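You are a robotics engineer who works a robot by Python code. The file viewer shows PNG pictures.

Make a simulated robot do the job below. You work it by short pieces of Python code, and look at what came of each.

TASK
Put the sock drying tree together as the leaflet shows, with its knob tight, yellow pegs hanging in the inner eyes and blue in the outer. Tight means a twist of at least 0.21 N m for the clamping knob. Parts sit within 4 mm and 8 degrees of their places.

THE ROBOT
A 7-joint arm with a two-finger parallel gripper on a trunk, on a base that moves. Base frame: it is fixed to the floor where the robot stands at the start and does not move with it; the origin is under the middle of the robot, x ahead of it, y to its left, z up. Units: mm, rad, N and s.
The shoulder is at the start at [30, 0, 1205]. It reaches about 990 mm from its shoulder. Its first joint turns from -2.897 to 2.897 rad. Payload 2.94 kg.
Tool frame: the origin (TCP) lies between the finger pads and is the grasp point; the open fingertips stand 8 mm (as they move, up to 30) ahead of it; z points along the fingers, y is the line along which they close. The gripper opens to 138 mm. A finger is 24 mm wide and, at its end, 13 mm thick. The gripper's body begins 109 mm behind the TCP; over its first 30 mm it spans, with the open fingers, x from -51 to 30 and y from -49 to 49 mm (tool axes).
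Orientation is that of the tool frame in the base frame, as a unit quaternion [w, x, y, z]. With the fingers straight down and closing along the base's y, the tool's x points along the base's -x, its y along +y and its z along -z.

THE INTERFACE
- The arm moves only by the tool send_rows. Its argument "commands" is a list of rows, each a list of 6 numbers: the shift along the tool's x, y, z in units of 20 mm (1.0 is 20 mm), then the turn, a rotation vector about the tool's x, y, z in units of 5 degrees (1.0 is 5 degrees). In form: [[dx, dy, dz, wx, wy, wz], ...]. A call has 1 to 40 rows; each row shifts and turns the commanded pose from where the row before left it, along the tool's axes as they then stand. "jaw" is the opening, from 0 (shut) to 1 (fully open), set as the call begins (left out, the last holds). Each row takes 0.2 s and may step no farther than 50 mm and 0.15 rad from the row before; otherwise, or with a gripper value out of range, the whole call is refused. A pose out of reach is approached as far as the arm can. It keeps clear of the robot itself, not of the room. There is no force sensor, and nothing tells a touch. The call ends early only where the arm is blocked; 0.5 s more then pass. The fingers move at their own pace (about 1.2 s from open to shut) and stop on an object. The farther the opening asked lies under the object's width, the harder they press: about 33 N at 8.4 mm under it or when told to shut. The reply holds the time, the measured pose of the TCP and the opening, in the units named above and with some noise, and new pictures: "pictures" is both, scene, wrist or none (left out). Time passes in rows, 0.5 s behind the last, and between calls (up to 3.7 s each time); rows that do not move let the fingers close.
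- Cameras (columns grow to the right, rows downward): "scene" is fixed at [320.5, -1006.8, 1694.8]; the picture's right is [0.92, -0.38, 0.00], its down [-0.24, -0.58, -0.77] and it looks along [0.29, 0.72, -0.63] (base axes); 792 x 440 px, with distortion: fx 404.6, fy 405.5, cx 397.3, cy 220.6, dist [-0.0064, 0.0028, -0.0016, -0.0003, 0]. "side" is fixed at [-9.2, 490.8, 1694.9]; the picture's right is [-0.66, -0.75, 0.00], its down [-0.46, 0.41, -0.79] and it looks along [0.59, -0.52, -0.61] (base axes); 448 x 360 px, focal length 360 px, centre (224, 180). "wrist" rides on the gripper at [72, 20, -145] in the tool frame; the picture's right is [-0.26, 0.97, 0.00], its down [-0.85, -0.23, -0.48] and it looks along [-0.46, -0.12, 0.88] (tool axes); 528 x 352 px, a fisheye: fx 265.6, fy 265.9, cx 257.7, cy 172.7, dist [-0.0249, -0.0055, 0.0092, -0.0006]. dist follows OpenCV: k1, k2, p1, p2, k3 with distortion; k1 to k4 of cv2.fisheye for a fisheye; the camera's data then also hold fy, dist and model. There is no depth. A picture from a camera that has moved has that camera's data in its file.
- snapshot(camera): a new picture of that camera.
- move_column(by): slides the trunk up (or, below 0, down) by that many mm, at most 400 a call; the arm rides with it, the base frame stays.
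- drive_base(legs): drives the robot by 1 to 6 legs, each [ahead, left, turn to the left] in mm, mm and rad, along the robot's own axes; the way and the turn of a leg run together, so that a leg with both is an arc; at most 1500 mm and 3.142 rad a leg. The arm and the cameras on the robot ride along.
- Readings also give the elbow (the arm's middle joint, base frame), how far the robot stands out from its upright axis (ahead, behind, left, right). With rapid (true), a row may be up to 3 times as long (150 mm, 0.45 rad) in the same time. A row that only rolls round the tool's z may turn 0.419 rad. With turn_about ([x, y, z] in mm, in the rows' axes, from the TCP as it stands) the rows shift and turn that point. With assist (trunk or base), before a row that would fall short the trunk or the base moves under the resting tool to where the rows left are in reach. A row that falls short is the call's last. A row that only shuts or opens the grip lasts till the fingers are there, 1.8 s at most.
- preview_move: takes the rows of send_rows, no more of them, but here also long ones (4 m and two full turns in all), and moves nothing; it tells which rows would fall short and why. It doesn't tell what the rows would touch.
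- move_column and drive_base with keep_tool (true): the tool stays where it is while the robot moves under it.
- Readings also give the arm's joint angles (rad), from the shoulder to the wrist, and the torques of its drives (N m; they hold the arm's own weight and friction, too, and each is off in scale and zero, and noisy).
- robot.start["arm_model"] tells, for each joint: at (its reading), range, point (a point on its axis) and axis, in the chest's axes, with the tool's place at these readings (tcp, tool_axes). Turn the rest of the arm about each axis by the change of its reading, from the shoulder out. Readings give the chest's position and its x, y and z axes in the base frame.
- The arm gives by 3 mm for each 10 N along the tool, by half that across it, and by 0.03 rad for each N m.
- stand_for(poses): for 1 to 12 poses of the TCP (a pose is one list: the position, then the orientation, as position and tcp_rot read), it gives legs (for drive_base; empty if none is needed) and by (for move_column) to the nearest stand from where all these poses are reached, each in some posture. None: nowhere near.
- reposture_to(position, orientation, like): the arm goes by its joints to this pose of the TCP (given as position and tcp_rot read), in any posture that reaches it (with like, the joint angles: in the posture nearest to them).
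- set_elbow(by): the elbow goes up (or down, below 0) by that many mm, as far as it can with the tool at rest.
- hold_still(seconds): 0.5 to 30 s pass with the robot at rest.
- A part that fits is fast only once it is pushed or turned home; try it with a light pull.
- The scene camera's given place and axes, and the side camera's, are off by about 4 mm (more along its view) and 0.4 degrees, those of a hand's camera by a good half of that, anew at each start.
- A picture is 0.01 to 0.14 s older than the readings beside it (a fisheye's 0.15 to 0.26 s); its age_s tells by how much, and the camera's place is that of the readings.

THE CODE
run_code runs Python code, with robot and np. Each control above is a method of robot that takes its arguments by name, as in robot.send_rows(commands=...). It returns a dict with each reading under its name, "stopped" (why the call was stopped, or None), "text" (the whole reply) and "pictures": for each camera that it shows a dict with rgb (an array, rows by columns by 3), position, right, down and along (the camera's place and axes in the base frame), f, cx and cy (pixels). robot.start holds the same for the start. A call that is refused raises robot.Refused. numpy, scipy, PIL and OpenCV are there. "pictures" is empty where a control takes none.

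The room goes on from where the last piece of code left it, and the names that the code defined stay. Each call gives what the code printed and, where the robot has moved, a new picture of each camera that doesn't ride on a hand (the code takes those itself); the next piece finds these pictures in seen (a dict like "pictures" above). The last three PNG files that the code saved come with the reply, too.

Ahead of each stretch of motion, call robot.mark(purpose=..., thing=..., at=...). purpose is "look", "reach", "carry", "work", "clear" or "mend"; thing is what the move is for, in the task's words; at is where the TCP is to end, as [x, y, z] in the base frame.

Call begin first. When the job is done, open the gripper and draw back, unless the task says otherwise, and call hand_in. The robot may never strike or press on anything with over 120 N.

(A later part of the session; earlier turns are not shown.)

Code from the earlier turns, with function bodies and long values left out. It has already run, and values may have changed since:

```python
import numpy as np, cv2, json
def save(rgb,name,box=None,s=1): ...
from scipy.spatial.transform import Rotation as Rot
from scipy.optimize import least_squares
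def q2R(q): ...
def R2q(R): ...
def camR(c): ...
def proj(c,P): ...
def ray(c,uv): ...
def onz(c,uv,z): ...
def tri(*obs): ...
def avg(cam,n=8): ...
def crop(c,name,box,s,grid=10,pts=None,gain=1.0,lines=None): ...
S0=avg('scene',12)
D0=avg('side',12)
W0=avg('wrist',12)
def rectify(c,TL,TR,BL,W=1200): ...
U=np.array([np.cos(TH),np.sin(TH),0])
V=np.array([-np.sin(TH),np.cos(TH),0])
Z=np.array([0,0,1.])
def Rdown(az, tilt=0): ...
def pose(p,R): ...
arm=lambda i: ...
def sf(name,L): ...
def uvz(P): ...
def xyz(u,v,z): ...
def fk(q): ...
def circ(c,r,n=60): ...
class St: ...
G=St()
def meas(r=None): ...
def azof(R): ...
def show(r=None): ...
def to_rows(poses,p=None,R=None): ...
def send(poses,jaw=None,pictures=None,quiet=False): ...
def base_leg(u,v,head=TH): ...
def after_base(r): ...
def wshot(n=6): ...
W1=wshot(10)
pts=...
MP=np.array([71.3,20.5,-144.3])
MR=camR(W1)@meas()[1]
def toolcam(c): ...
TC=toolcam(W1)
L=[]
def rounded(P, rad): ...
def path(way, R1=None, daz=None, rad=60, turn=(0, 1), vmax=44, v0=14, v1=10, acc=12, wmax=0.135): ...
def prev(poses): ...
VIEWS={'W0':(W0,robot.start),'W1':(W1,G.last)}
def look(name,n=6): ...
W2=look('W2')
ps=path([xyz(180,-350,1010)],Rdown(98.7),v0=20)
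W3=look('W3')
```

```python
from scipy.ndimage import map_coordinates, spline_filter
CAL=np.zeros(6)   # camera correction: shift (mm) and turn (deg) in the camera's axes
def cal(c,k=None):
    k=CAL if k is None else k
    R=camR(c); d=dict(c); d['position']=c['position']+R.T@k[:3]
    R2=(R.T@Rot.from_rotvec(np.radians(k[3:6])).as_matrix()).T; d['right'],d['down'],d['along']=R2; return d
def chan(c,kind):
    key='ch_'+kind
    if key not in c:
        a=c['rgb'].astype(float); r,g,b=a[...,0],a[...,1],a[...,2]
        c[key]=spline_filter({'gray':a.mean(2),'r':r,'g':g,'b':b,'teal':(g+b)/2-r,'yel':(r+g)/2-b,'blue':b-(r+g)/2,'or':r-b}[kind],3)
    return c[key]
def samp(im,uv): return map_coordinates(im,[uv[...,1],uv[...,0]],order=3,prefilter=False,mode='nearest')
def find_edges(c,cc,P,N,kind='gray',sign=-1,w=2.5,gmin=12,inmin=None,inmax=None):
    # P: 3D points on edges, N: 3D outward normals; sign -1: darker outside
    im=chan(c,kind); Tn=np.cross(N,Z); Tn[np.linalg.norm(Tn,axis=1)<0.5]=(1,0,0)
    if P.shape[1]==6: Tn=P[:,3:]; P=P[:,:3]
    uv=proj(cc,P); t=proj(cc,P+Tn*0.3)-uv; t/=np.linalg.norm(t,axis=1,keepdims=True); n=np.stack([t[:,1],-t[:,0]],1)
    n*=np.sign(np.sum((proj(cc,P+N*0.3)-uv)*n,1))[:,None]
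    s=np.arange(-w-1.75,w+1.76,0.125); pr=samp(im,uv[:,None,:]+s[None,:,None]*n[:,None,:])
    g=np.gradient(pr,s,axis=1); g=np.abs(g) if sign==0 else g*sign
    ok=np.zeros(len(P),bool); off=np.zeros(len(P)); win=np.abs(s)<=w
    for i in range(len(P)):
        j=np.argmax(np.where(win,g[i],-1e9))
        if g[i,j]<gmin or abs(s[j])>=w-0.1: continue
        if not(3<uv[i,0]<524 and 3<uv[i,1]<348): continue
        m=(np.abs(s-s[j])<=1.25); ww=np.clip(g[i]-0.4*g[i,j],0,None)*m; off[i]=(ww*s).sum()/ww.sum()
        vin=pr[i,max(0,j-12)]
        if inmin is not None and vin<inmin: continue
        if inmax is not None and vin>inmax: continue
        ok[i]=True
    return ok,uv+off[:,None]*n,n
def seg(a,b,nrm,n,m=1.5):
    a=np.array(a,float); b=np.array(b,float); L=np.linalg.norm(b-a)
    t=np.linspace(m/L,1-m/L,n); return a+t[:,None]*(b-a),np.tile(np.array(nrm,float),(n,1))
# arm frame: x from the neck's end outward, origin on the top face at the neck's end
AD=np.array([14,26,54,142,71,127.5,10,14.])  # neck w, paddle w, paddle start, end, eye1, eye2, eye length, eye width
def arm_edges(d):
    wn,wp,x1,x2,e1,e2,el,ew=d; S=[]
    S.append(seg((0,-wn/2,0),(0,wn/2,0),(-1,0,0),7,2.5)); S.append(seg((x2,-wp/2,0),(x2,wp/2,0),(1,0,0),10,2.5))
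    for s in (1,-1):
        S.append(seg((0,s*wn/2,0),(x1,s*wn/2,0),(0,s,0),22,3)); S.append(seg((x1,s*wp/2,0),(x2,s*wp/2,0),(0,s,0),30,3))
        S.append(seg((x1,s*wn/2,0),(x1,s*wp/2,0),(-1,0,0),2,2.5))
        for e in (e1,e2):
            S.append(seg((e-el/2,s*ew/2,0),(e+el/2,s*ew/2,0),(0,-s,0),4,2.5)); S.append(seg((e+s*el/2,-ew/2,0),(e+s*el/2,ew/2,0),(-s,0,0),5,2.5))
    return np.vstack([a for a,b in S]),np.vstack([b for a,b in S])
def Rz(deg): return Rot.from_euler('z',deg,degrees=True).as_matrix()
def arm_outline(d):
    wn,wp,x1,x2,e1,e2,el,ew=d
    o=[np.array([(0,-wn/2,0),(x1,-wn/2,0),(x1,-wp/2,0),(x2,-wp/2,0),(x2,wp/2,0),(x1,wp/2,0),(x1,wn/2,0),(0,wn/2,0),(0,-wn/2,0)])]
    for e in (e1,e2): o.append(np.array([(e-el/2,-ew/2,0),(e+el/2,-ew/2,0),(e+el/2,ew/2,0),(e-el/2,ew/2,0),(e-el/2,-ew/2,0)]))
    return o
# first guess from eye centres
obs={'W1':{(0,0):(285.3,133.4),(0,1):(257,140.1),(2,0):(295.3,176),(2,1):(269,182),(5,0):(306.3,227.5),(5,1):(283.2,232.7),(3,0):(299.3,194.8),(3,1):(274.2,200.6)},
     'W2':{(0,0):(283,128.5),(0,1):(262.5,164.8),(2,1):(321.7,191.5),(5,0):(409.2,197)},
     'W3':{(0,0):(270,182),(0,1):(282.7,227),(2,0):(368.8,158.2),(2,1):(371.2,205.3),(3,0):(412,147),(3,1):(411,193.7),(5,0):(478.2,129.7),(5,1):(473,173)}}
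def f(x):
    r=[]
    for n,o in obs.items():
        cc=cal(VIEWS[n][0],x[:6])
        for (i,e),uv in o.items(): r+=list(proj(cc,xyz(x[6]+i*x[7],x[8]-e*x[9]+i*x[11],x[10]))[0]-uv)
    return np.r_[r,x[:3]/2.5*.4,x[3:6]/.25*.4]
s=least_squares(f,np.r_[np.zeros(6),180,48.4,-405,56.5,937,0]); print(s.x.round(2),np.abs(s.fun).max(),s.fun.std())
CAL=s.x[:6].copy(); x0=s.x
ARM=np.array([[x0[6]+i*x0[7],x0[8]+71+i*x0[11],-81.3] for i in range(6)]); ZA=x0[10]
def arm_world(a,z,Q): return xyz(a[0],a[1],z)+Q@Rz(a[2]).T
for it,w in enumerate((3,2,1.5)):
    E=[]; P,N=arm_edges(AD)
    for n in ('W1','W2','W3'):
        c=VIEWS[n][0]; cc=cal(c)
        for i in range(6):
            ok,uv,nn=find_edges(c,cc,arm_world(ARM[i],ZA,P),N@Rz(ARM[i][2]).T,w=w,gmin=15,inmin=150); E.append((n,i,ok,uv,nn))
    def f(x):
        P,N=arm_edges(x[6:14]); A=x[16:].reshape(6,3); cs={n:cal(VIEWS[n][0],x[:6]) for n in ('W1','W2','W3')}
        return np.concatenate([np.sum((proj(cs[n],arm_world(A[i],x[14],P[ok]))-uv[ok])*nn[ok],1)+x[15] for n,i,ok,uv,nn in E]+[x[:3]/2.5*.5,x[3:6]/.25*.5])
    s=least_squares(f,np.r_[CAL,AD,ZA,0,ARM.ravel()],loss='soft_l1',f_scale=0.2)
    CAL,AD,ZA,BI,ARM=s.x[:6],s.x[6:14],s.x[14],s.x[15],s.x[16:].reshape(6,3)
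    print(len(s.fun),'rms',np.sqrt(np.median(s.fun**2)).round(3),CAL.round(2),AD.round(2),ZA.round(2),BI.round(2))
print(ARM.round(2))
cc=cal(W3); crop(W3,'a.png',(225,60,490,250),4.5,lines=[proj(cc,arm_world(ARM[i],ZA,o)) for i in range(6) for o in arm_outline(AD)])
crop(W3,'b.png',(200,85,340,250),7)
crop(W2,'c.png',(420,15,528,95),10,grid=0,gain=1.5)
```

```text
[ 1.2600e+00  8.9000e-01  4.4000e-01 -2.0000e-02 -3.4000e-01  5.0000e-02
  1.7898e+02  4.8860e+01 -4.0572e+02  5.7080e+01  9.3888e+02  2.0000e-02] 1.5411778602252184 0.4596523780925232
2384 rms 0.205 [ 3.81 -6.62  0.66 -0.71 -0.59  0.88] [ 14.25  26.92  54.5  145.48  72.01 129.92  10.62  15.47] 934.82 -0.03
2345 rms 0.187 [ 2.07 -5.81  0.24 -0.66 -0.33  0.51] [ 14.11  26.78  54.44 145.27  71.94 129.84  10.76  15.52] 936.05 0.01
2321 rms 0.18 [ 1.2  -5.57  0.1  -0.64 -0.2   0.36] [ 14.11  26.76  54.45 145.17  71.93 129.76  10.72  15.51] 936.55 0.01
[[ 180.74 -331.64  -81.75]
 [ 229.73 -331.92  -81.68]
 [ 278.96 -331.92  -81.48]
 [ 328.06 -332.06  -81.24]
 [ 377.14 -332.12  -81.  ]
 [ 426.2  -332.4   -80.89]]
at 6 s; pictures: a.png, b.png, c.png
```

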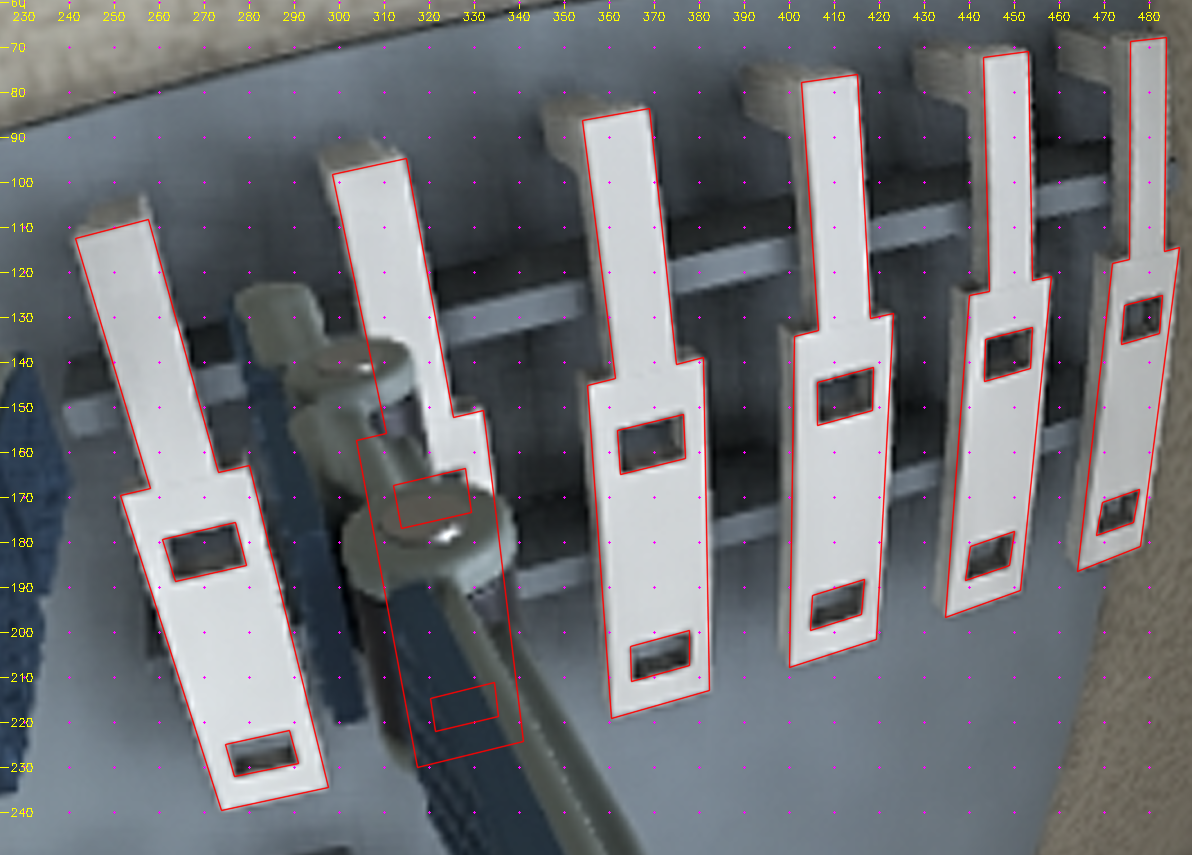

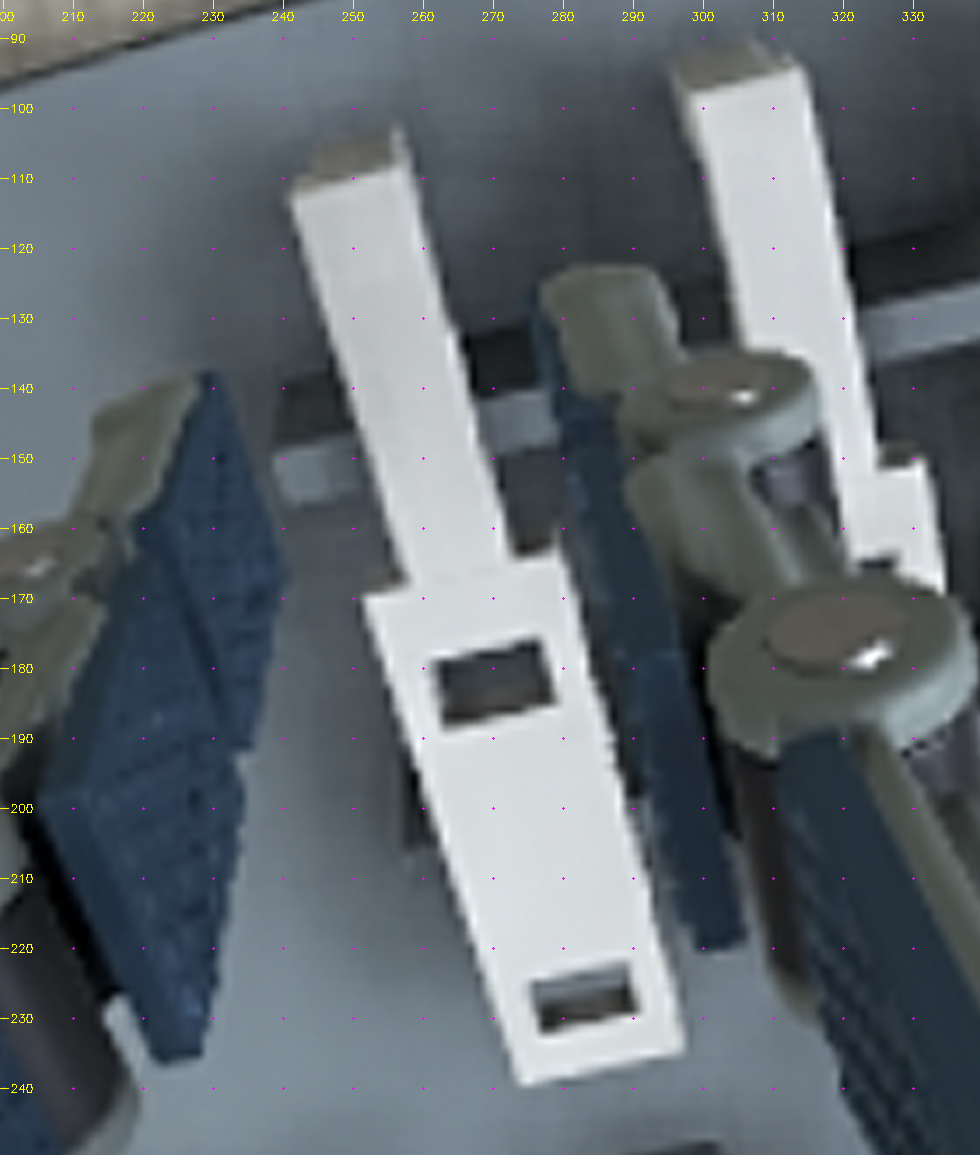

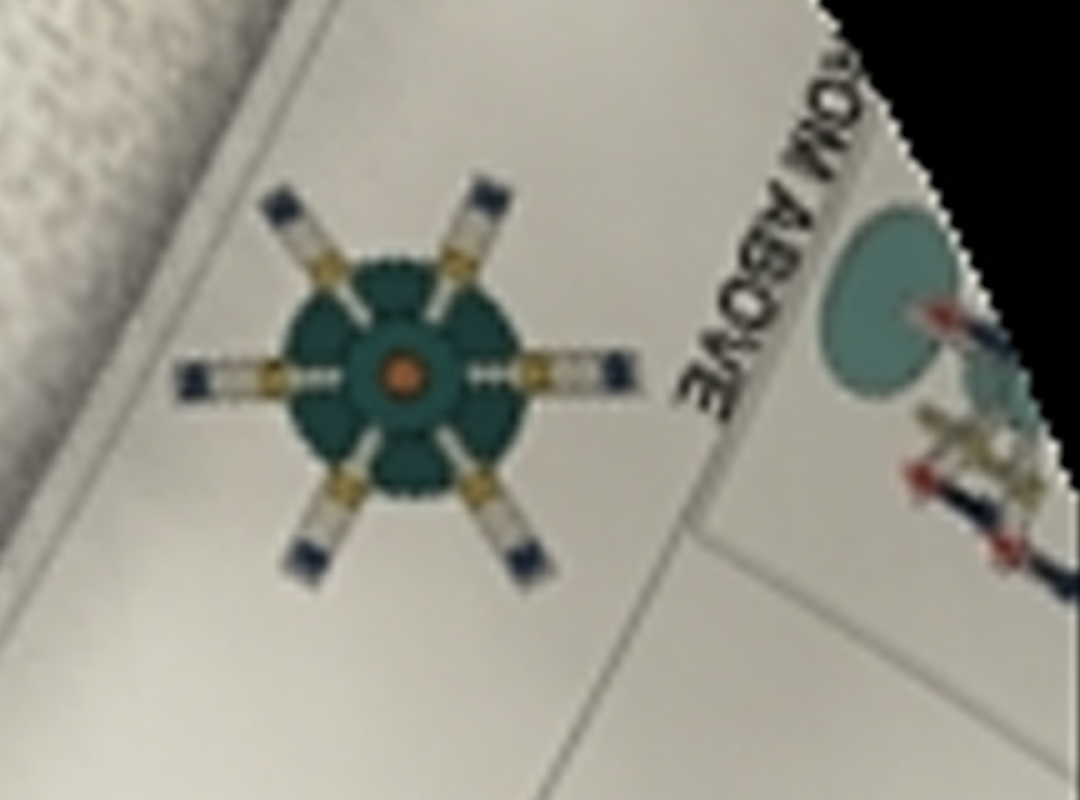

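```python
W3b=look('W3b',8)
print(W3['position'],W3b['position'],W3['along'],W3b['along'],W3['right'],W3b['right'],W3b['age_s'])
d=np.abs(W3b['rgb']-W3['rgb']).mean(2); print(d.mean(),np.percentile(d,99.5))
names=('W1','W2','W3','W3b')
PV={n:CAL.copy() for n in names}; INT=np.zeros(4)
def cal2(c,k,I):
    d=cal(c,k); d['f']=c['f']*(1+I[0]/100); d['fy']=c['fy']*(1+I[1]/100); d['cx']=c['cx']+I[2]; d['cy']=c['cy']+I[3]; return d
for it,w in enumerate((2,1.5)):
    E=[]; P,N=arm_edges(AD)
    for n in names:
        c=VIEWS[n][0]; cc=cal2(c,PV[n],INT)
        for i in range(6):
            ok,uv,nn=find_edges(c,cc,arm_world(ARM[i],ZA,P),N@Rz(ARM[i][2]).T,w=w,gmin=15,inmin=150); E.append((n,i,ok,uv,nn))
    def f(x,parts=False):
        P,N=arm_edges(x[:8]); A=x[10:28].reshape(6,3); K=x[28:52].reshape(4,6); cs={n:cal2(VIEWS[n][0],K[j],x[52:56]) for j,n in enumerate(names)}
        r=[np.sum((proj(cs[n],arm_world(A[i],x[8],P[ok]))-uv[ok])*nn[ok],1)+x[9] for n,i,ok,uv,nn in E]
        if parts: return r
        return np.concatenate(r+[(K[:,:3]/2.5*.2).ravel(),(K[:,3:]/.25*.2).ravel(),x[52:56]*100])
    s=least_squares(f,np.r_[AD,ZA,0,ARM.ravel(),np.ravel([PV[n] for n in names]),INT],loss='soft_l1',f_scale=0.2)
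    AD,ZA,BI,ARM=s.x[:8],s.x[8],s.x[9],s.x[10:28].reshape(6,3); INT=s.x[52:56]
    for j,n in enumerate(names): PV[n]=s.x[28+6*j:34+6*j]
    print('med',np.median(np.abs(s.fun)).round(3),AD.round(2),ZA.round(2),BI.round(2),INT.round(2))
r=f(s.x,True)
for n in names: print(n,PV[n].round(2),np.median(np.abs(np.concatenate([a for a,e in zip(r,E) if e[0]==n]))).round(3))
print(ARM.round(2))
```

```text
W3b mount [  72.31   20.39 -145.23] cmd-mount [  70.46   21.13 -142.9 ]
[ 752.1 -245.9 1152.9] [ 752.1 -245.9 1152.9] [-0.0528 -0.4762 -0.8778] [-0.0528 -0.4762 -0.8778] [ 9.939e-01 -1.102e-01  1.000e-04] [ 9.939e-01 -1.102e-01  1.000e-04] 0.214
6.554469290442302 12.638888888888886
med 0.13 [ 13.86  26.24  53.56 142.24  70.62 127.22  10.58  15.4 ] 941.51 0.03 [-0. -0. -0. -0.]
med 0.125 [ 13.91  26.27  53.56 142.29  70.63 127.24  10.53  15.36] 941.45 0.02 [-0.  0. -0. -0.]
W1 [-0.52  1.23  1.28 -0.08  0.05  0.07] 0.166
W2 [-2.36 -0.82 -1.63 -0.1   0.48 -0.57] 0.091
W3 [ 0.34 -0.36  0.01 -0.05 -0.06  0.18] 0.122
W3b [ 0.33 -0.36  0.01 -0.04 -0.06  0.18] 0.122
[[ 179.69 -332.87  -81.32]
 [ 228.05 -332.89  -81.18]
 [ 276.81 -332.89  -81.28]
 [ 325.43 -332.98  -81.22]
 [ 374.13 -332.93  -81.18]
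 [ 422.76 -333.03  -81.09]]
at 6 s; pictures: none, as the robot has not moved
```

```python
G.last=robot.hold_still(seconds=0.5); show()
W4=look('W4',8)
print(W3['position'],W4['position'],W3['along'],W4['along'],W3['right'],W4['right'],W4['down'])
def fit_view(c,k0,arms=range(6),ws=(2,1.5)):
    k=k0.copy(); P,N=arm_edges(AD)
    for w in ws:
        cc=cal(c,k); E=[(i,)+find_edges(c,cc,arm_world(ARM[i],ZA,P),N@Rz(ARM[i][2]).T,w=w,gmin=15,inmin=150) for i in arms]
        def f(x):
            cc=cal(c,x); return np.concatenate([np.sum((proj(cc,arm_world(ARM[i],ZA,P[ok]))-uv[ok])*nn[ok],1)+BI for i,ok,uv,nn in E])
        s=least_squares(f,k,loss='soft_l1',f_scale=0.2); k=s.x
    return k,np.median(np.abs(s.fun))
print(fit_view(W3,PV['W3'])); print(fit_view(W4,PV['W3']))
```

```text
t 6.7 stop None p [ 742.8 -321.1 1008. ] uv [ 180.6 -352.5] az 98.8 open 30.3 | err [ 0.9 -2.4 -2. ] [-0.25  0.06  0.06]
   q [0.332, 0.604, -0.211, 1.691, 0.152, 0.862, 0.967] tq [0.3, -16.62, -0.48, -7.31, -0.11, -0.06, 0.0] base [225.2, -157.3, 0.159] chest [226.2, -155.0, 1204.8]
W4 mount [  72.32   20.29 -145.23] cmd-mount [  70.48   21.03 -142.9 ]
[ 752.1 -245.9 1152.9] [ 752.  -245.9 1152.9] [-0.0528 -0.4762 -0.8778] [-0.0521 -0.476  -0.8779] [ 9.939e-01 -1.102e-01  1.000e-04] [ 9.940e-01 -1.094e-01  3.000e-04] [-0.0961 -0.8726  0.4789]
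(array([ 0.33678843, -0.36461587,  0.00936636, -0.04567394, -0.0600063 ,
        0.18203456]), np.float64(0.1220151828778347))
(array([ 0.04880215, -0.8159596 ,  0.37084096, -0.03362293,  0.00868507,
        0.16789637]), np.float64(0.11869656886185971))
at 7 s; pictures: scene, side
```

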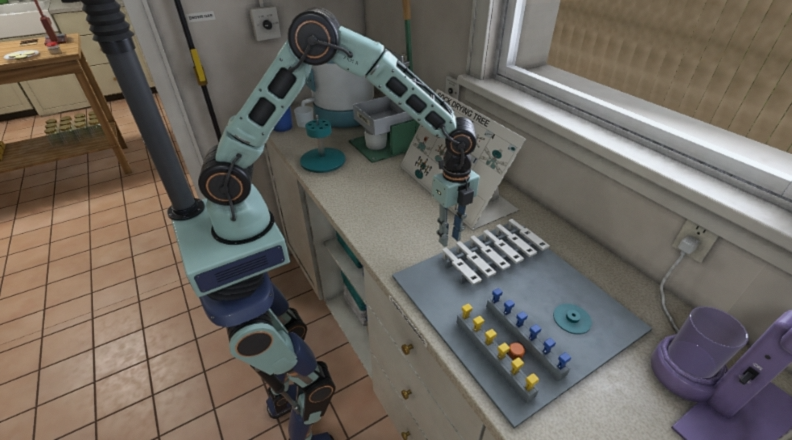

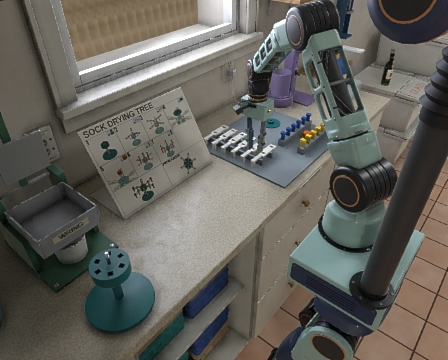

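```python
crop(W4,'a.png',(205,110,305,200),11,gain=1.7,grid=5)
crop(W2,'b.png',(165,105,345,215),6,gain=1.7,grid=5)
crop(W4,'c.png',(335,55,495,130),7,gain=1.5,grid=5)
```

```text
at 7 s; pictures: a.png, b.png, c.png
```

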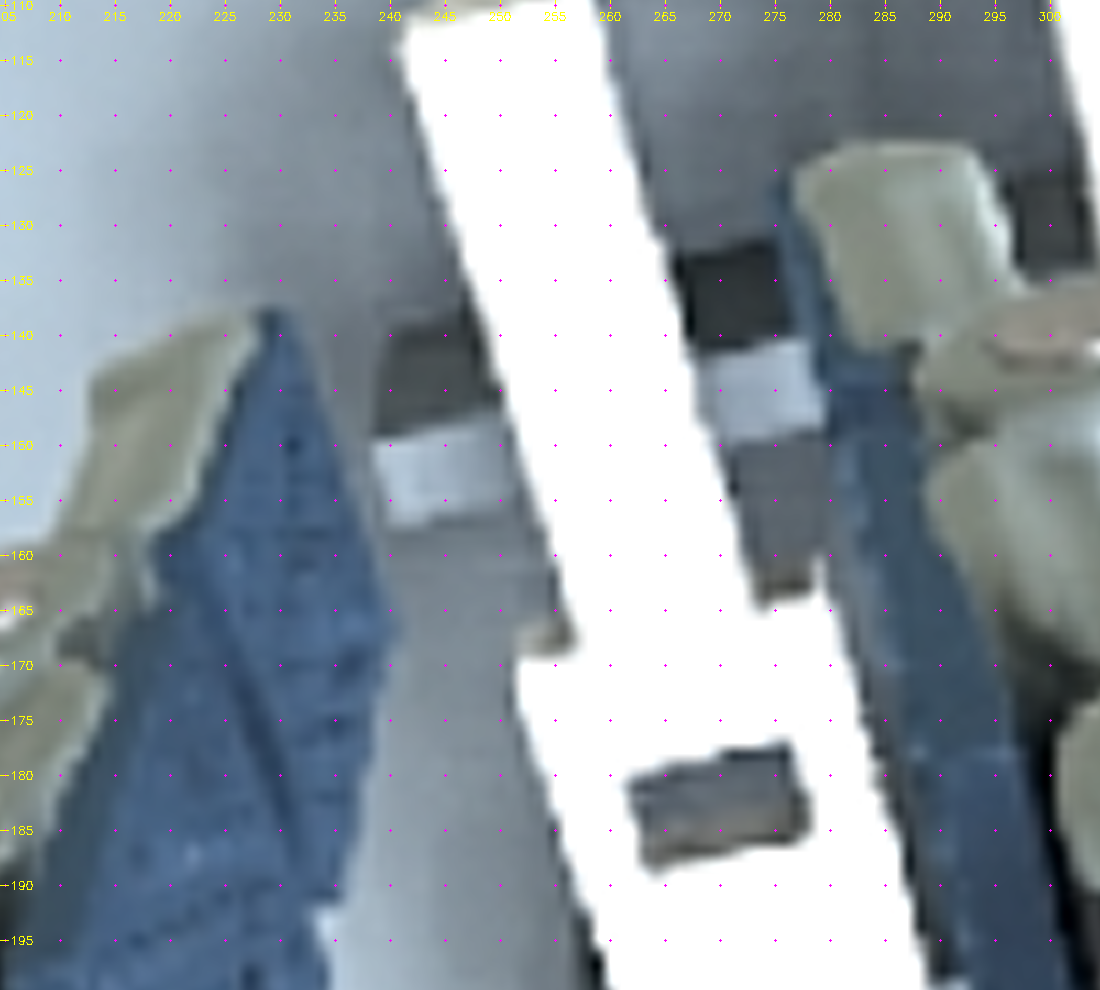

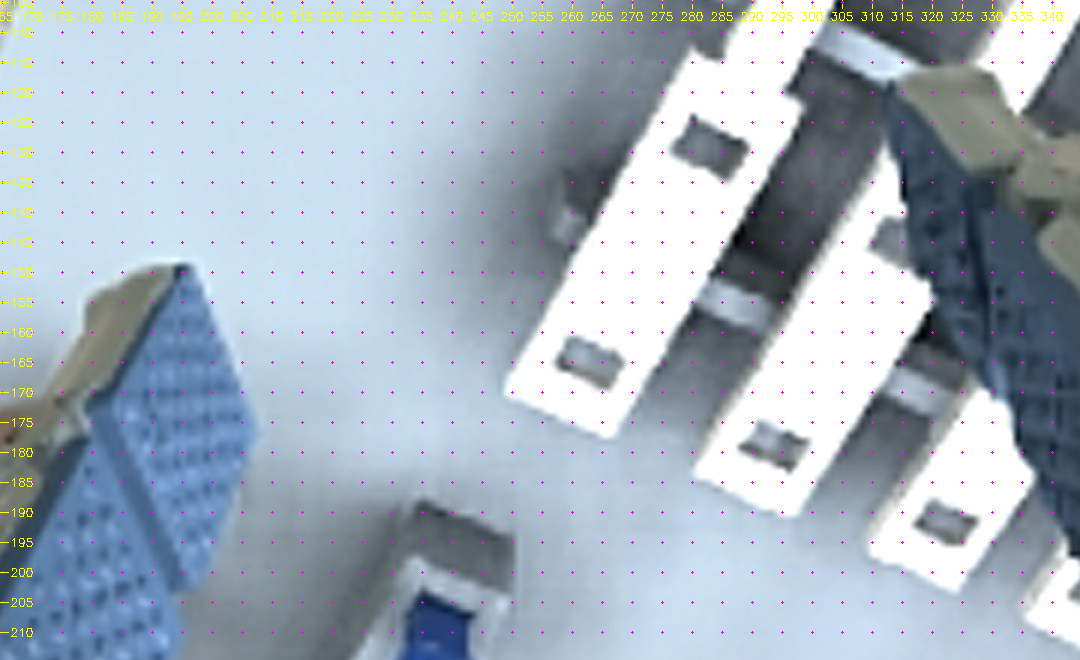

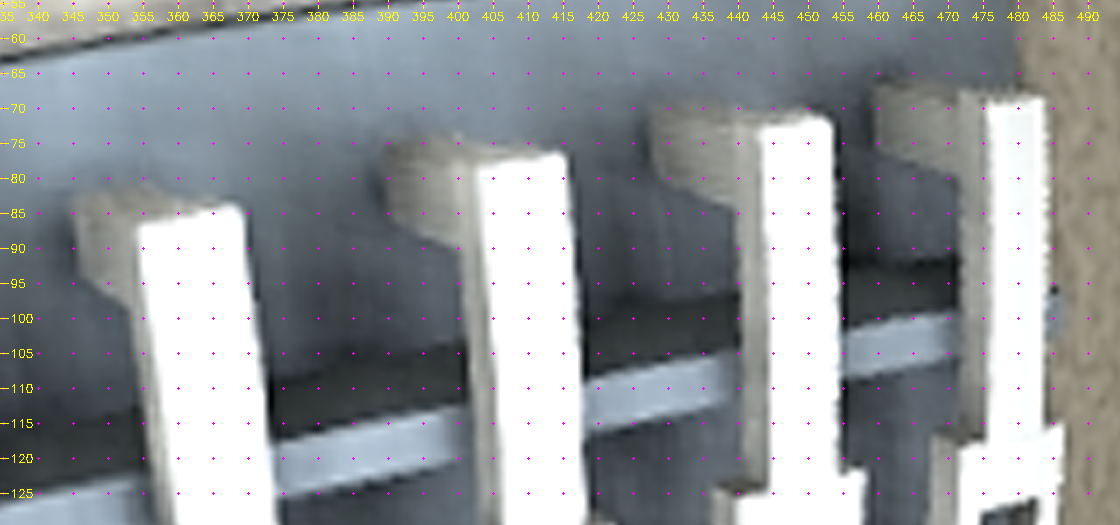

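```python
MP=np.array([71.6,20.1,-144.7]); MR=camR(W0)@Rdown(180); print(MR.round(4))
def toolpose(c):
    R=camR(c).T@MR; return c['position']-R@MP,R
def toolcam(k=None):
    d={a:b for a,b in W0.items() if a in('f','fy','cx','cy','dist','model')}; d['position']=MP.copy(); d['right'],d['down'],d['along']=MR; return cal(d,k)
FO=[(138,1,1,(361.2,118)),(138,1,-1,(365,152)),(138,-1,1,(152,170.5)),(138,-1,-1,(166.7,199)),
    (79.8,1,1,(311.5,120.5)),(79.8,-1,1,(196.3,148.7)),(79.8,-1,-1,(207.8,177)),(30.3,1,1,(274.8,126.3)),(30.3,-1,1,(230.7,137.7)),(30.3,-1,-1,(240.8,166.8))]
names=('W0','W1','W2','W4')
MAT=np.array([25.,459,-318,-785,903,0])  # u0,u1,v0,v1,z,turn
def mat_edges(m):
    u0,u1,v0,v1,z,t=m; S=[seg((u0,v0,0),(u0,v1,0),(-1,0,0),80,8),seg((u0,v0,0),(u1,v0,0),(0,1,0),80,8),seg((u1,v0,0),(u1,v1,0),(1,0,0),40,8),seg((u0,v1,0),(u1,v1,0),(0,-1,0),40,8)]
    P=np.vstack([a for a,b in S]); N=np.vstack([b for a,b in S]); R=Rz(8.7+t); c0=np.array([200,-500,0])
    return xyz(200,-500,z)+(P-c0)@R.T,N@R.T
for n in names:
    print(n,uvz(toolpose(VIEWS[n][0])[0]).round(1))
print(uvz(onz(W4,[(110.5,130),(478,47)],903)),uvz(onz(W1,[(309,44),(103,111.5),(174.5,252.5)],903)))
def viewcam(n,k,lag):
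    c=dict(cal(VIEWS[n][0],k))
    if n=='W2':
        d=np.array([62,55,-161.]); d/=np.linalg.norm(d); p,R=toolpose(VIEWS[n][0]); Q=Rz(lag[1])
        c['position']=p+Q@(c['position']-p)-d*lag[0]+lag[2:5]; c['right'],c['down'],c['along']=camR(c)@Q.T
    if n=='W1': c['position']=c['position']+lag[5:8]
    return c
CAL=np.zeros(6); LAG=np.array([3,.6,0,0,0,0,0,0.]); TIP=np.array([6,24,29.5,1,11.7])
for it,w in enumerate((4,2.5,1.5,1.5)):
    E=[]; P,N=arm_edges(AD)
    for n in names:
        c=VIEWS[n][0]; cc=viewcam(n,CAL,LAG)
        for i in range(6 if n!='W0' else 4):
            ok,uv,nn=find_edges(c,cc,arm_world(ARM[i],ZA,P),N@Rz(ARM[i][2]).T,w=min(w,3),gmin=15,inmin=150); E.append((n,i,ok,uv,nn))
    def f(x,parts=False):
        P,N=arm_edges(x[6:14]); A=x[16:34].reshape(6,3); lag=x[34:42]; tip=x[42:47]; cs={n:viewcam(n,x[:6],lag) for n in names}
        r=[(np.sum((proj(cs[n],arm_world(A[i],x[14],P[ok]))-uv[ok])*nn[ok],1)+x[15])*.3 for n,i,ok,uv,nn in E]
        tc=toolcam(x[:6]); zt={138:tip[0],79.8:tip[1],30.3:tip[2]}
        rf=np.concatenate([proj(tc,(sx*tip[4],sy*(o/2+tip[3]),zt[o]))[0]-uv for o,sy,sx,uv in FO])
        if parts: return r,rf
        return np.concatenate(r+[rf*.6,x[:3]/2.5*.3,x[3:6]/.25*.3,lag[2:8]/.5*.3,[(tip[0]-8)/1.5*.3,(tip[4]-12)/.4*.3]])
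    s=least_squares(f,np.r_[CAL,AD,ZA,0,ARM.ravel(),LAG,TIP],loss='soft_l1',f_scale=0.15)
    CAL,AD,ZA,BI,ARM,LAG,TIP=s.x[:6],s.x[6:14],s.x[14],s.x[15],s.x[16:34].reshape(6,3),s.x[34:42],s.x[42:47]
    print(CAL.round(2),AD.round(2),ZA.round(2),BI.round(2),LAG.round(2),TIP.round(2))
r,rf=f(s.x,True); print(rf.round(1))
for n in names: print(n,(np.median(np.abs(np.concatenate([a for a,e in zip(r,E) if e[0]==n])))/.3).round(3))
print(ARM.round(2))
```

```text
[[-0.2618  0.9651  0.0013]
 [-0.8485 -0.2296 -0.4768]
 [-0.4599 -0.1259  0.879 ]]
W0 [-187.3 -297.4 1274.5]
W1 [  67.1 -429.4 1276.3]
W2 [ 136.3 -386.1 1114. ]
W4 [ 181.3 -351.6 1008.4]
[[  21.81636974 -316.7724634   903.        ]
 [ 461.90163899 -314.99688018  903.        ]] [[  22.09832384 -315.69524956  903.        ]
 [  24.35519736 -780.3700981   903.        ]
 [ 457.84232188 -781.10879208  903.        ]]
[-0.2   0.09  3.91 -0.03  0.06  0.05] [ 13.64  25.98  53.14 141.05  70.05 126.21  10.59  15.46] 940.34 0.09 [ 1.74  0.85 -1.49  0.55 -0.02  0.68 -1.5  -0.77] [ 7.59 25.32 29.25  0.53 11.78]
[-0.21  0.1   3.9  -0.03  0.07  0.05] [ 13.65  25.98  53.13 141.07  70.06 126.26  10.59  15.48] 940.31 0.09 [ 1.7   0.86 -1.48  0.51 -0.02  0.74 -1.54 -0.81] [ 7.59 25.32 29.25  0.53 11.78]
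[-0.21  0.1   3.9  -0.03  0.07  0.04] [ 13.66  25.98  53.11 141.09  70.06 126.26  10.57  15.45] 940.33 0.08 [ 1.69  0.86 -1.48  0.5  -0.02  0.73 -1.53 -0.87] [ 7.59 25.32 29.25  0.53 11.78]
[-0.21  0.1   3.9  -0.03  0.07  0.04] [ 13.66  25.98  53.11 141.09  70.06 126.26  10.57  15.45] 940.33 0.08 [ 1.69  0.86 -1.48  0.51 -0.02  0.73 -1.53 -0.87] [ 7.59 25.32 29.25  0.53 11.78]
[ 0.2  0.1 -0.1 -0.   0.8  0.1  0.  -0.1 -0.1 -1.1  0.2  0.1  0.1  0.4
  0.1 -0.1 -0.1 -0.1 -0.4  0.1]
W0 0.138
W1 0.166
W2 0.104
W4 0.12
[[ 179.08 -334.9   -81.21]
 [ 227.15 -334.78  -81.12]
 [ 275.44 -334.67  -81.13]
 [ 323.72 -334.67  -81.11]
 [ 372.05 -334.53  -81.03]
 [ 420.43 -334.49  -81.06]]
at 7 s; pictures: none, as the robot has not moved
```

```python
def onplane(c,uv,p0,n):
    d=ray(c,uv); t=((p0-c['position'])@n)/(d@n); return c['position']+d*t[:,None]
cc=cal(W4)
for i,pts in ((4,[(427.3,70.5),(428.3,79),(440.2,84.5),(440.2,105),(443.5,105)]),(3,[(389,76),(390,84.5),(401,90.5),(402,110),(405,110)]),(5,[(459,66.5),(459.5,75.5),(471.8,80),(472,105),(476,105)])):
    R=Rz(ARM[i][2]); o=xyz(ARM[i][0],ARM[i][1],ZA)
    for yy in (-6.8,-5):
        print(i,yy,((onplane(cc,pts,o+R@[0,yy,0],R[:,1])-o)@R).round(1).tolist())
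c2=viewcam('W2',CAL,LAG)
def box(x0,x1,y0,y1,z0,z1):
    a=np.array([(x0,y0),(x1,y0),(x1,y1),(x0,y1),(x0,y0)],float)
    return [np.c_[a,np.full(5,z0)],np.c_[a,np.full(5,z1)]]+[np.array([(x,y,z0),(x,y,z1)]) for x,y in a[:4]]
crop(W2,'a.png',(285,70,405,160),9,gain=1.4,grid=5,lines=[proj(c2,arm_world(ARM[i],ZA,o)) for i in (1,3) for o in box(1,13,-6,6,-8,-34)])
crop(W4,'b.png',(235,55,495,130),4.5,gain=1.5,grid=5,lines=[proj(cc,arm_world(ARM[i],ZA,o)) for i in (0,2,4) for o in box(1,13,-6,6,-8,-34)])
crop(D0,'c.png',(80,240,140,295),16,gain=1.4,grid=5)
print(onz(D0,[(88.3,267),(129.3,258),(105,279.6),(113,247.6)],1045.5).round(1))
```

```text
4 -6.8 [[2.6, -6.8, -28.8], [11.7, -6.8, -28.2], [12.9, -6.8, -6.6], [34.5, -6.8, -7.9], [32.7, -6.8, -2.0]]
4 -5 [[3.2, -5.0, -31.4], [12.4, -5.0, -30.8], [13.6, -5.0, -9.0], [35.5, -5.0, -10.3], [33.7, -5.0, -4.3]]
3 -6.8 [[2.6, -6.8, -28.7], [11.3, -6.8, -28.8], [12.4, -6.8, -6.2], [31.7, -6.8, -7.3], [29.8, -6.8, -1.1]]
3 -5 [[3.4, -5.0, -32.4], [12.3, -5.0, -32.5], [13.4, -5.0, -9.5], [33.0, -5.0, -10.7], [31.1, -5.0, -4.4]]
5 -6.8 [[2.1, -6.8, -29.1], [12.5, -6.8, -29.1], [12.9, -6.8, -7.4], [40.8, -6.8, -7.0], [38.6, -6.8, -0.1]]
5 -5 [[2.6, -5.0, -31.1], [13.1, -5.0, -31.1], [13.5, -5.0, -9.2], [41.6, -5.0, -8.8], [39.4, -5.0, -1.9]]
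[[ 580.3  376.9 1045.5]
 [ 542.3  294.9 1045.5]
 [ 524.2  364.6 1045.5]
 [ 595.7  308.  1045.5]]
at 7 s; pictures: a.png, b.png, c.png
```

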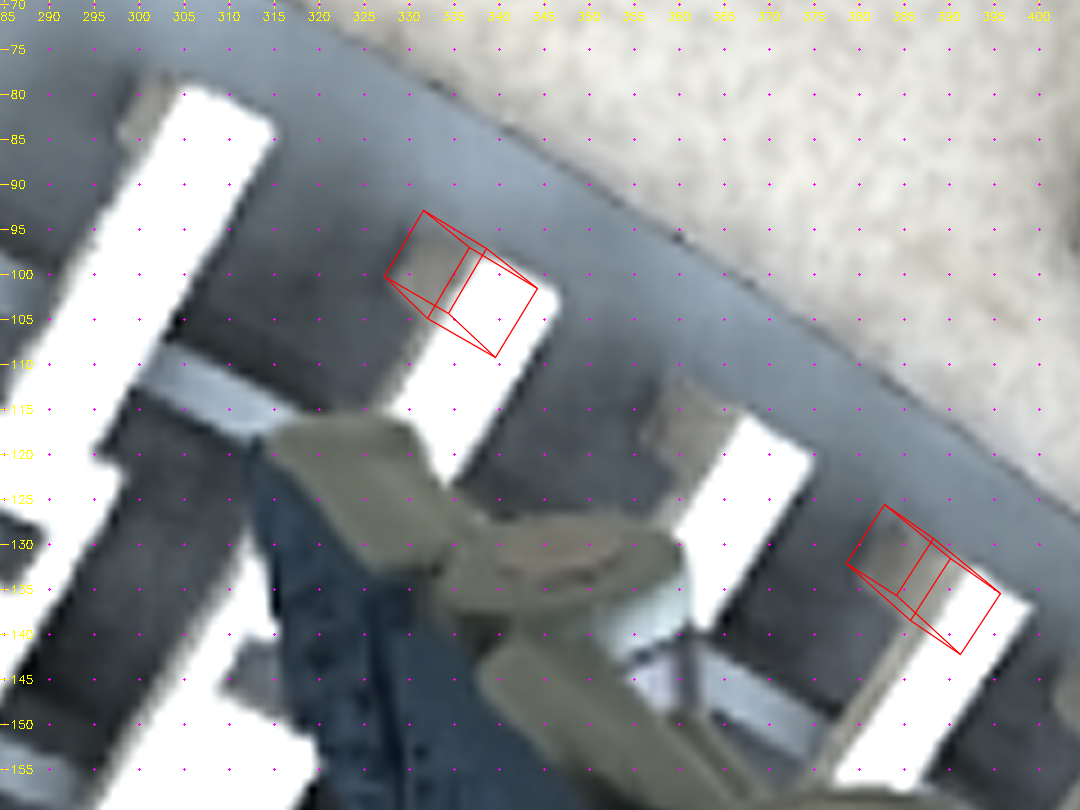

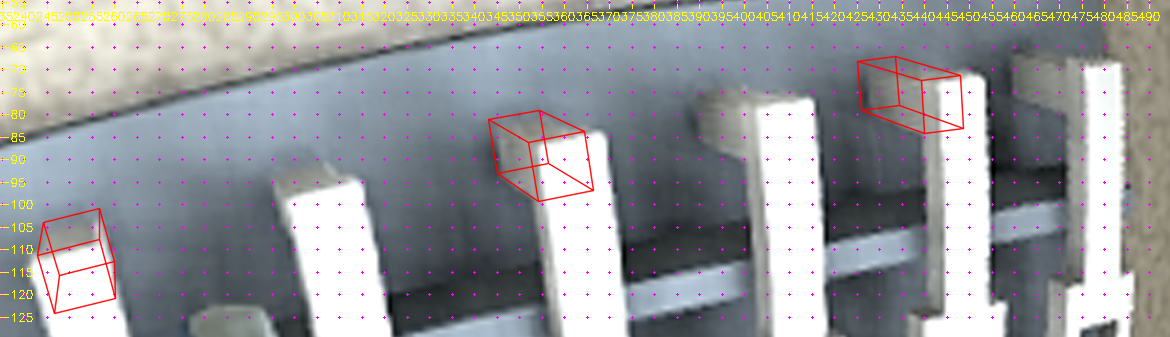

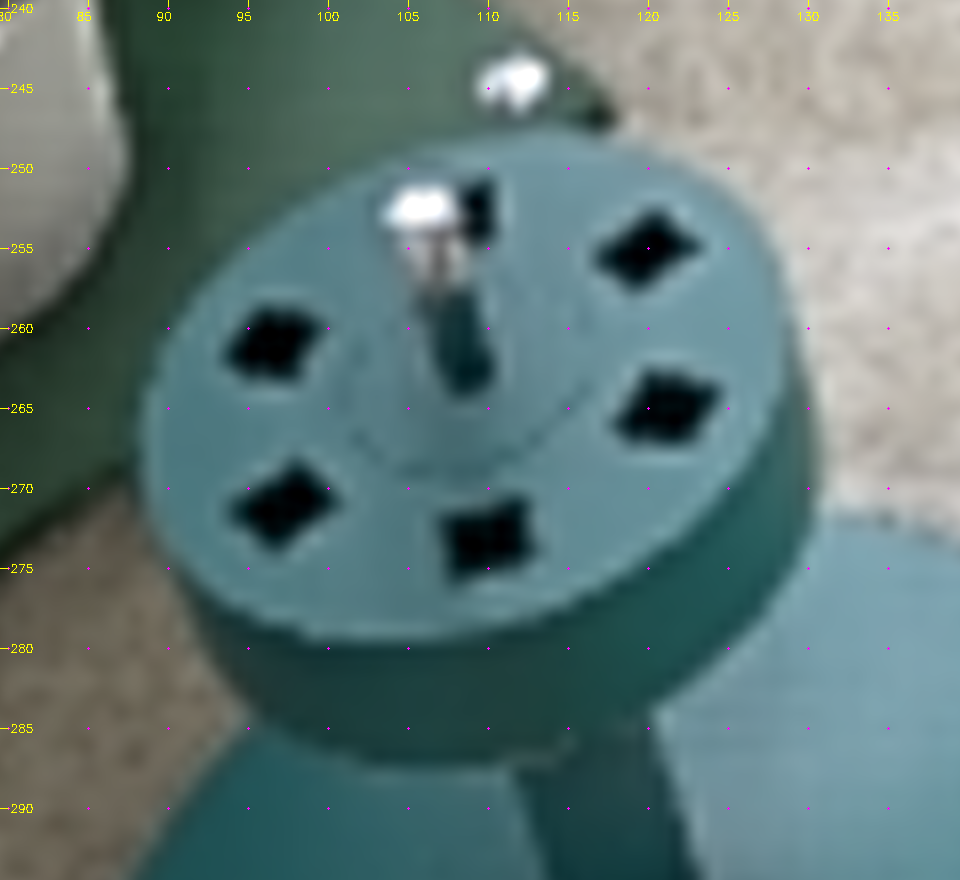

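```python
def sync(c):
    G.cp,G.cR=toolpose(c)
def still(n=1): return [(G.cp.copy(),G.cR.copy())]*n
def hold(ps,n=1): return ps+[ps[-1]]*n
def look(name,n=6,do_sync=True):
    c=avg('wrist',n); VIEWS[name]=(c,{k:v for k,v in G.last.items() if k!='pictures'})
    p,R=toolpose(c); print(name,'tool',uvz(p).round(2),'az %.2f'%azof(R),'off cmd (u,v,z)',np.round([(p-G.cp)@U,(p-G.cp)@V,(p-G.cp)[2]],2),'rot',np.degrees(Rot.from_matrix(R@G.cR.T).as_rotvec()).round(2))
    if do_sync: sync(c)
    return c
def fit_arm(c,o,R,free=(0,1,5),ws=(3,2,1.5),inmin=140,prior=None):
    # pose of one arm in a picture; o,R: guess; free: which of (x,y,z,rx,ry,rz) in the arm's frame are fitted
    cc=cal(c); P,N=arm_edges(AD); x=np.zeros(len(free)); free=list(free)
    def T(x):
        k=np.zeros(6); k[free]=x; return o+R@k[:3],R@Rot.from_rotvec(np.radians(k[3:])).as_matrix()
    for w in ws:
        o2,R2=T(x); ok,uv,nn=find_edges(c,cc,o2+P@R2.T,N@R2.T,w=w,gmin=15,inmin=inmin)
        def f(x):
            o2,R2=T(x); r=np.sum((proj(cc,o2+P[ok]@R2.T)-uv[ok])*nn[ok],1)+BI
            return r if prior is None else np.r_[r,x/np.array(prior)*0.3]
        s=least_squares(f,x,loss='cauchy',f_scale=0.25); x=s.x
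    return T(x)+(x,int(ok.sum()),float(np.median(np.abs(s.fun))))
GX=20.; GZ=22.7  # grip: 20 mm from the neck's end; TCP 22.7 above the arm's top
sync(W4)
o,R,x,n,e=fit_arm(W4,xyz(*ARM[0][:2],ZA),Rz(ARM[0][2])); print(x,n,e)
tp=o+R@[GX,0,GZ]; tR=Rdown(azof(R)+180)
robot.mark(purpose='reach',thing='first arm of the tree',at=tp.tolist())
send(hold(path([tp],tR,turn=(0,0.6),v0=10,v1=4,acc=6)))
W5=look('W5'); print('target',uvz(tp).round(2))
crop(W5,'a.png',(170,50,370,270),4.5,gain=1.2)
```

```text
[ 0.03189973 -0.07915106  0.06706944] 161 0.15394701096290175
t 7.9 stop None p [ 742.6 -324.1  962. ] uv [ 179.9 -355.4] az 98.3 open 30.3 | err [ 0.9 -0.3 -1. ] [ 0.24  0.1  -0.51]
   q [0.353, 0.681, -0.197, 1.709, 0.18, 0.773, 0.944] tq [0.06, -16.79, -0.51, -6.3, -0.09, -0.15, 0.0] base [225.2, -157.3, 0.159] chest [226.2, -155.1, 1204.8]
W5 tool [ 178.97 -354.6   963.59] az 98.33 off cmd (u,v,z) [-0.09  0.32  0.56] rot [ 0.24 -0.03 -0.54]
target [ 179.06 -354.93  963.03]
at 8 s; pictures: scene, side, a.png
```

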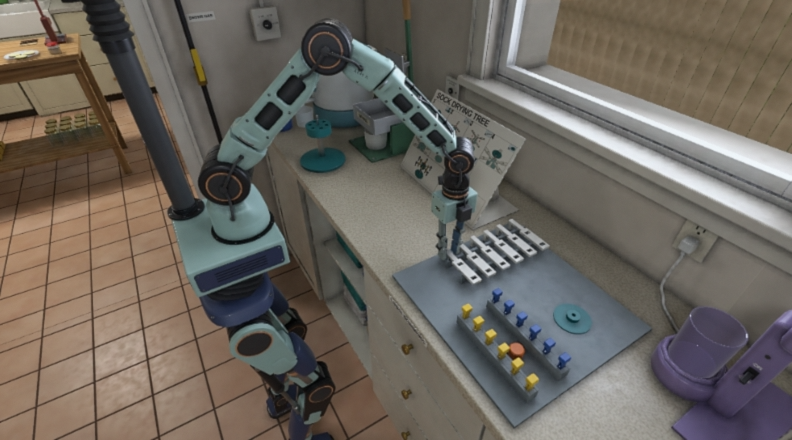

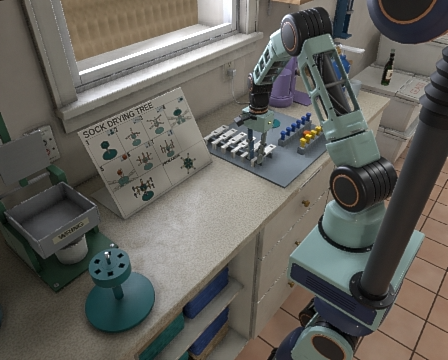

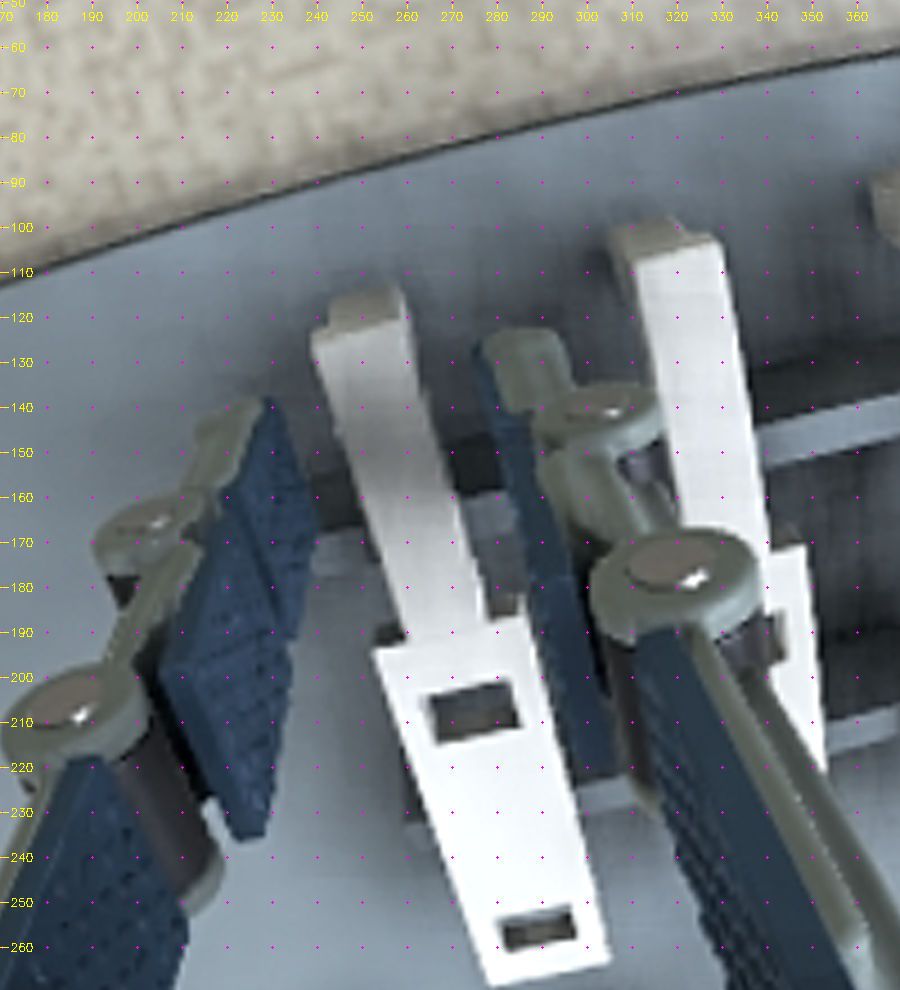

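```python
for i in range(4):
    o,R,x,n,e=fit_arm(W5,xyz(*ARM[i][:2],ZA),Rz(ARM[i][2]),free=(0,1,2,5)); print(i,x.round(2),n,round(e,3))
robot.mark(purpose='reach',thing='first arm of the tree',at=tp.tolist())
send([(tp,G.cR)],jaw=0)
print(G.last['text'])
```

```text
0 [-0.12 -0.15 -1.53 -0.13] 138 0.155
1 [-0.   -0.17 -1.37 -0.35] 75 0.178
2 [ 0.53 -0.23 -2.02 -0.08] 161 0.122
3 [ 0.47 -0.17 -1.91 -0.07] 161 0.148
t 8.6 stop None p [ 741.8 -323.7  963. ] uv [ 179.2 -354.9] az 98.4 open 13.8 | err [ 0.1  0.1 -0. ] [-0.15 -0.05  0.02]
   q [0.354, 0.681, -0.197, 1.709, 0.18, 0.771, 0.942] tq [0.85, -16.21, -0.9, -5.81, -0.26, -0.04, 0.05] base [225.2, -157.3, 0.159] chest [226.1, -154.9, 1204.8]
time_s: 8.6
position: [741.8, -323.7, 963.0]
tcp_rot: [0.0, 0.654, 0.757, 0.001]
opening: 13.8
joint angles: [0.354, 0.681, -0.197, 1.709, 0.18, 0.771, 0.942]
joint torques: [0.85, -16.21, -0.9, -5.81, -0.26, -0.04, 0.05]
elbow: [500.8, -204.4, 1463.3]
joints allow a turn about the tool's z of: [2.618, -4.887]
trunk travel left (down, up): [-425.0, 29.0]
robot x, y, heading: [225.2, -157.3, 0.159]
stands out: [537.0, 283.0, 283.0, 300.0]
chest position: [226.1, -154.9, 1204.8]
chest axes: [[0.9878, 0.1558, 0.0001], [-0.1558, 0.9878, -0.0001], [-0.0001, 0.0001, 1.0]]
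at 9 s; pictures: scene, side
```

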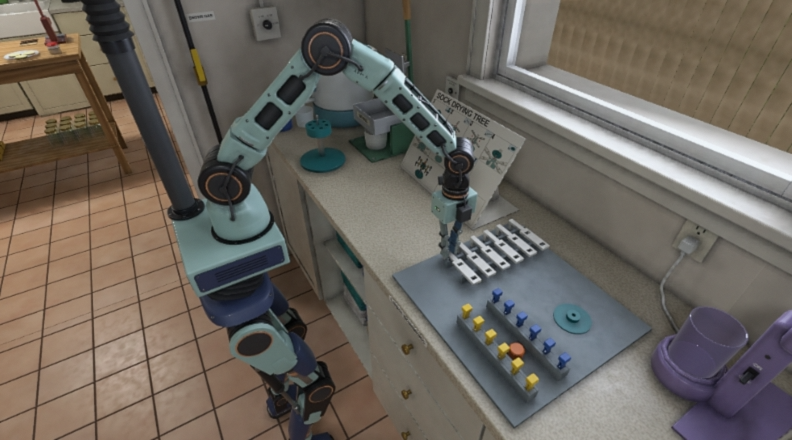

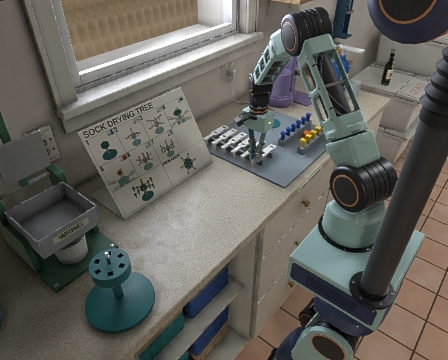

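```python
W6=look('W6',do_sync=False)
for n in ('W3','W4','W5','W6'):
    c,r=VIEWS[n]; k,e=fit_view(c,CAL,arms=range(1,6),ws=(3,2,1.5)); pv,Rv=toolpose(cal(cal(c,k),-CAL)); pc,Rc=toolpose(c); pr,Rr=meas(r)
    T=fk(r['joint angles']); h=0.1564; pj=np.array([226.1,-155.0,1204.8])+Rz(np.degrees(h))@T[:3,3]; Rj=Rz(np.degrees(h))@T[:3,:3]
    rv=lambda R: np.degrees(Rot.from_matrix(R@Rdown(98.7).T).as_rotvec()).round(2)
    print(n,'vis',uvz(pv).round(1),rv(Rv),'| cam',uvz(pc).round(1),rv(Rc),'| read',uvz(pr).round(1),rv(Rr),'| fk',uvz(pj).round(1),rv(Rj),round(e,3))
crop(W6,'a.png',(170,50,370,290),4.5,gain=1.2)
```

```text
W6 tool [ 178.64 -355.05  963.43] az 98.35 off cmd (u,v,z) [-0.42 -0.12  0.4 ] rot [-0.03 -0.05  0.02]
W3 vis [ 181.3 -351.9 1008.7] [-0.15 -0.04  0.1 ] | cam [ 181.3 -351.6 1008.4] [-0.16 -0.06  0.15] | read [ 180.6 -352.5 1008. ] [-0.25  0.06  0.06] | fk [ 181.5 -352.7 1008.3] [-0.3   0.05  0.06] 0.12
W4 vis [ 181.3 -351.6 1008.2] [-0.15 -0.09  0.19] | cam [ 181.3 -351.6 1008.4] [-0.14 -0.07  0.2 ] | read [ 180.6 -352.5 1008. ] [-0.25  0.06  0.06] | fk [ 181.9 -351.7 1008.2] [-0.23  0.04  0.16] 0.113
W5 vis [ 179.2 -354.5  965.5] [ 0.31  0.   -0.25] | cam [ 179.  -354.6  963.6] [ 0.24 -0.03 -0.37] | read [ 179.9 -355.4  962. ] [ 0.24  0.1  -0.35] | fk [ 179.2 -354.6  963.3] [ 0.17  0.16 -0.31] 0.143
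W6 vis [ 179.1 -355.   962.9] [ 0.25 -0.09 -0.18] | cam [ 178.6 -355.   963.4] [ 0.2  -0.07 -0.35] | read [ 179.2 -354.9  963. ] [ 0.09 -0.07 -0.35] | fk [ 179.4 -355.4  963.3] [ 0.11  0.06 -0.25] 0.132
at 9 s; pictures: a.png
```

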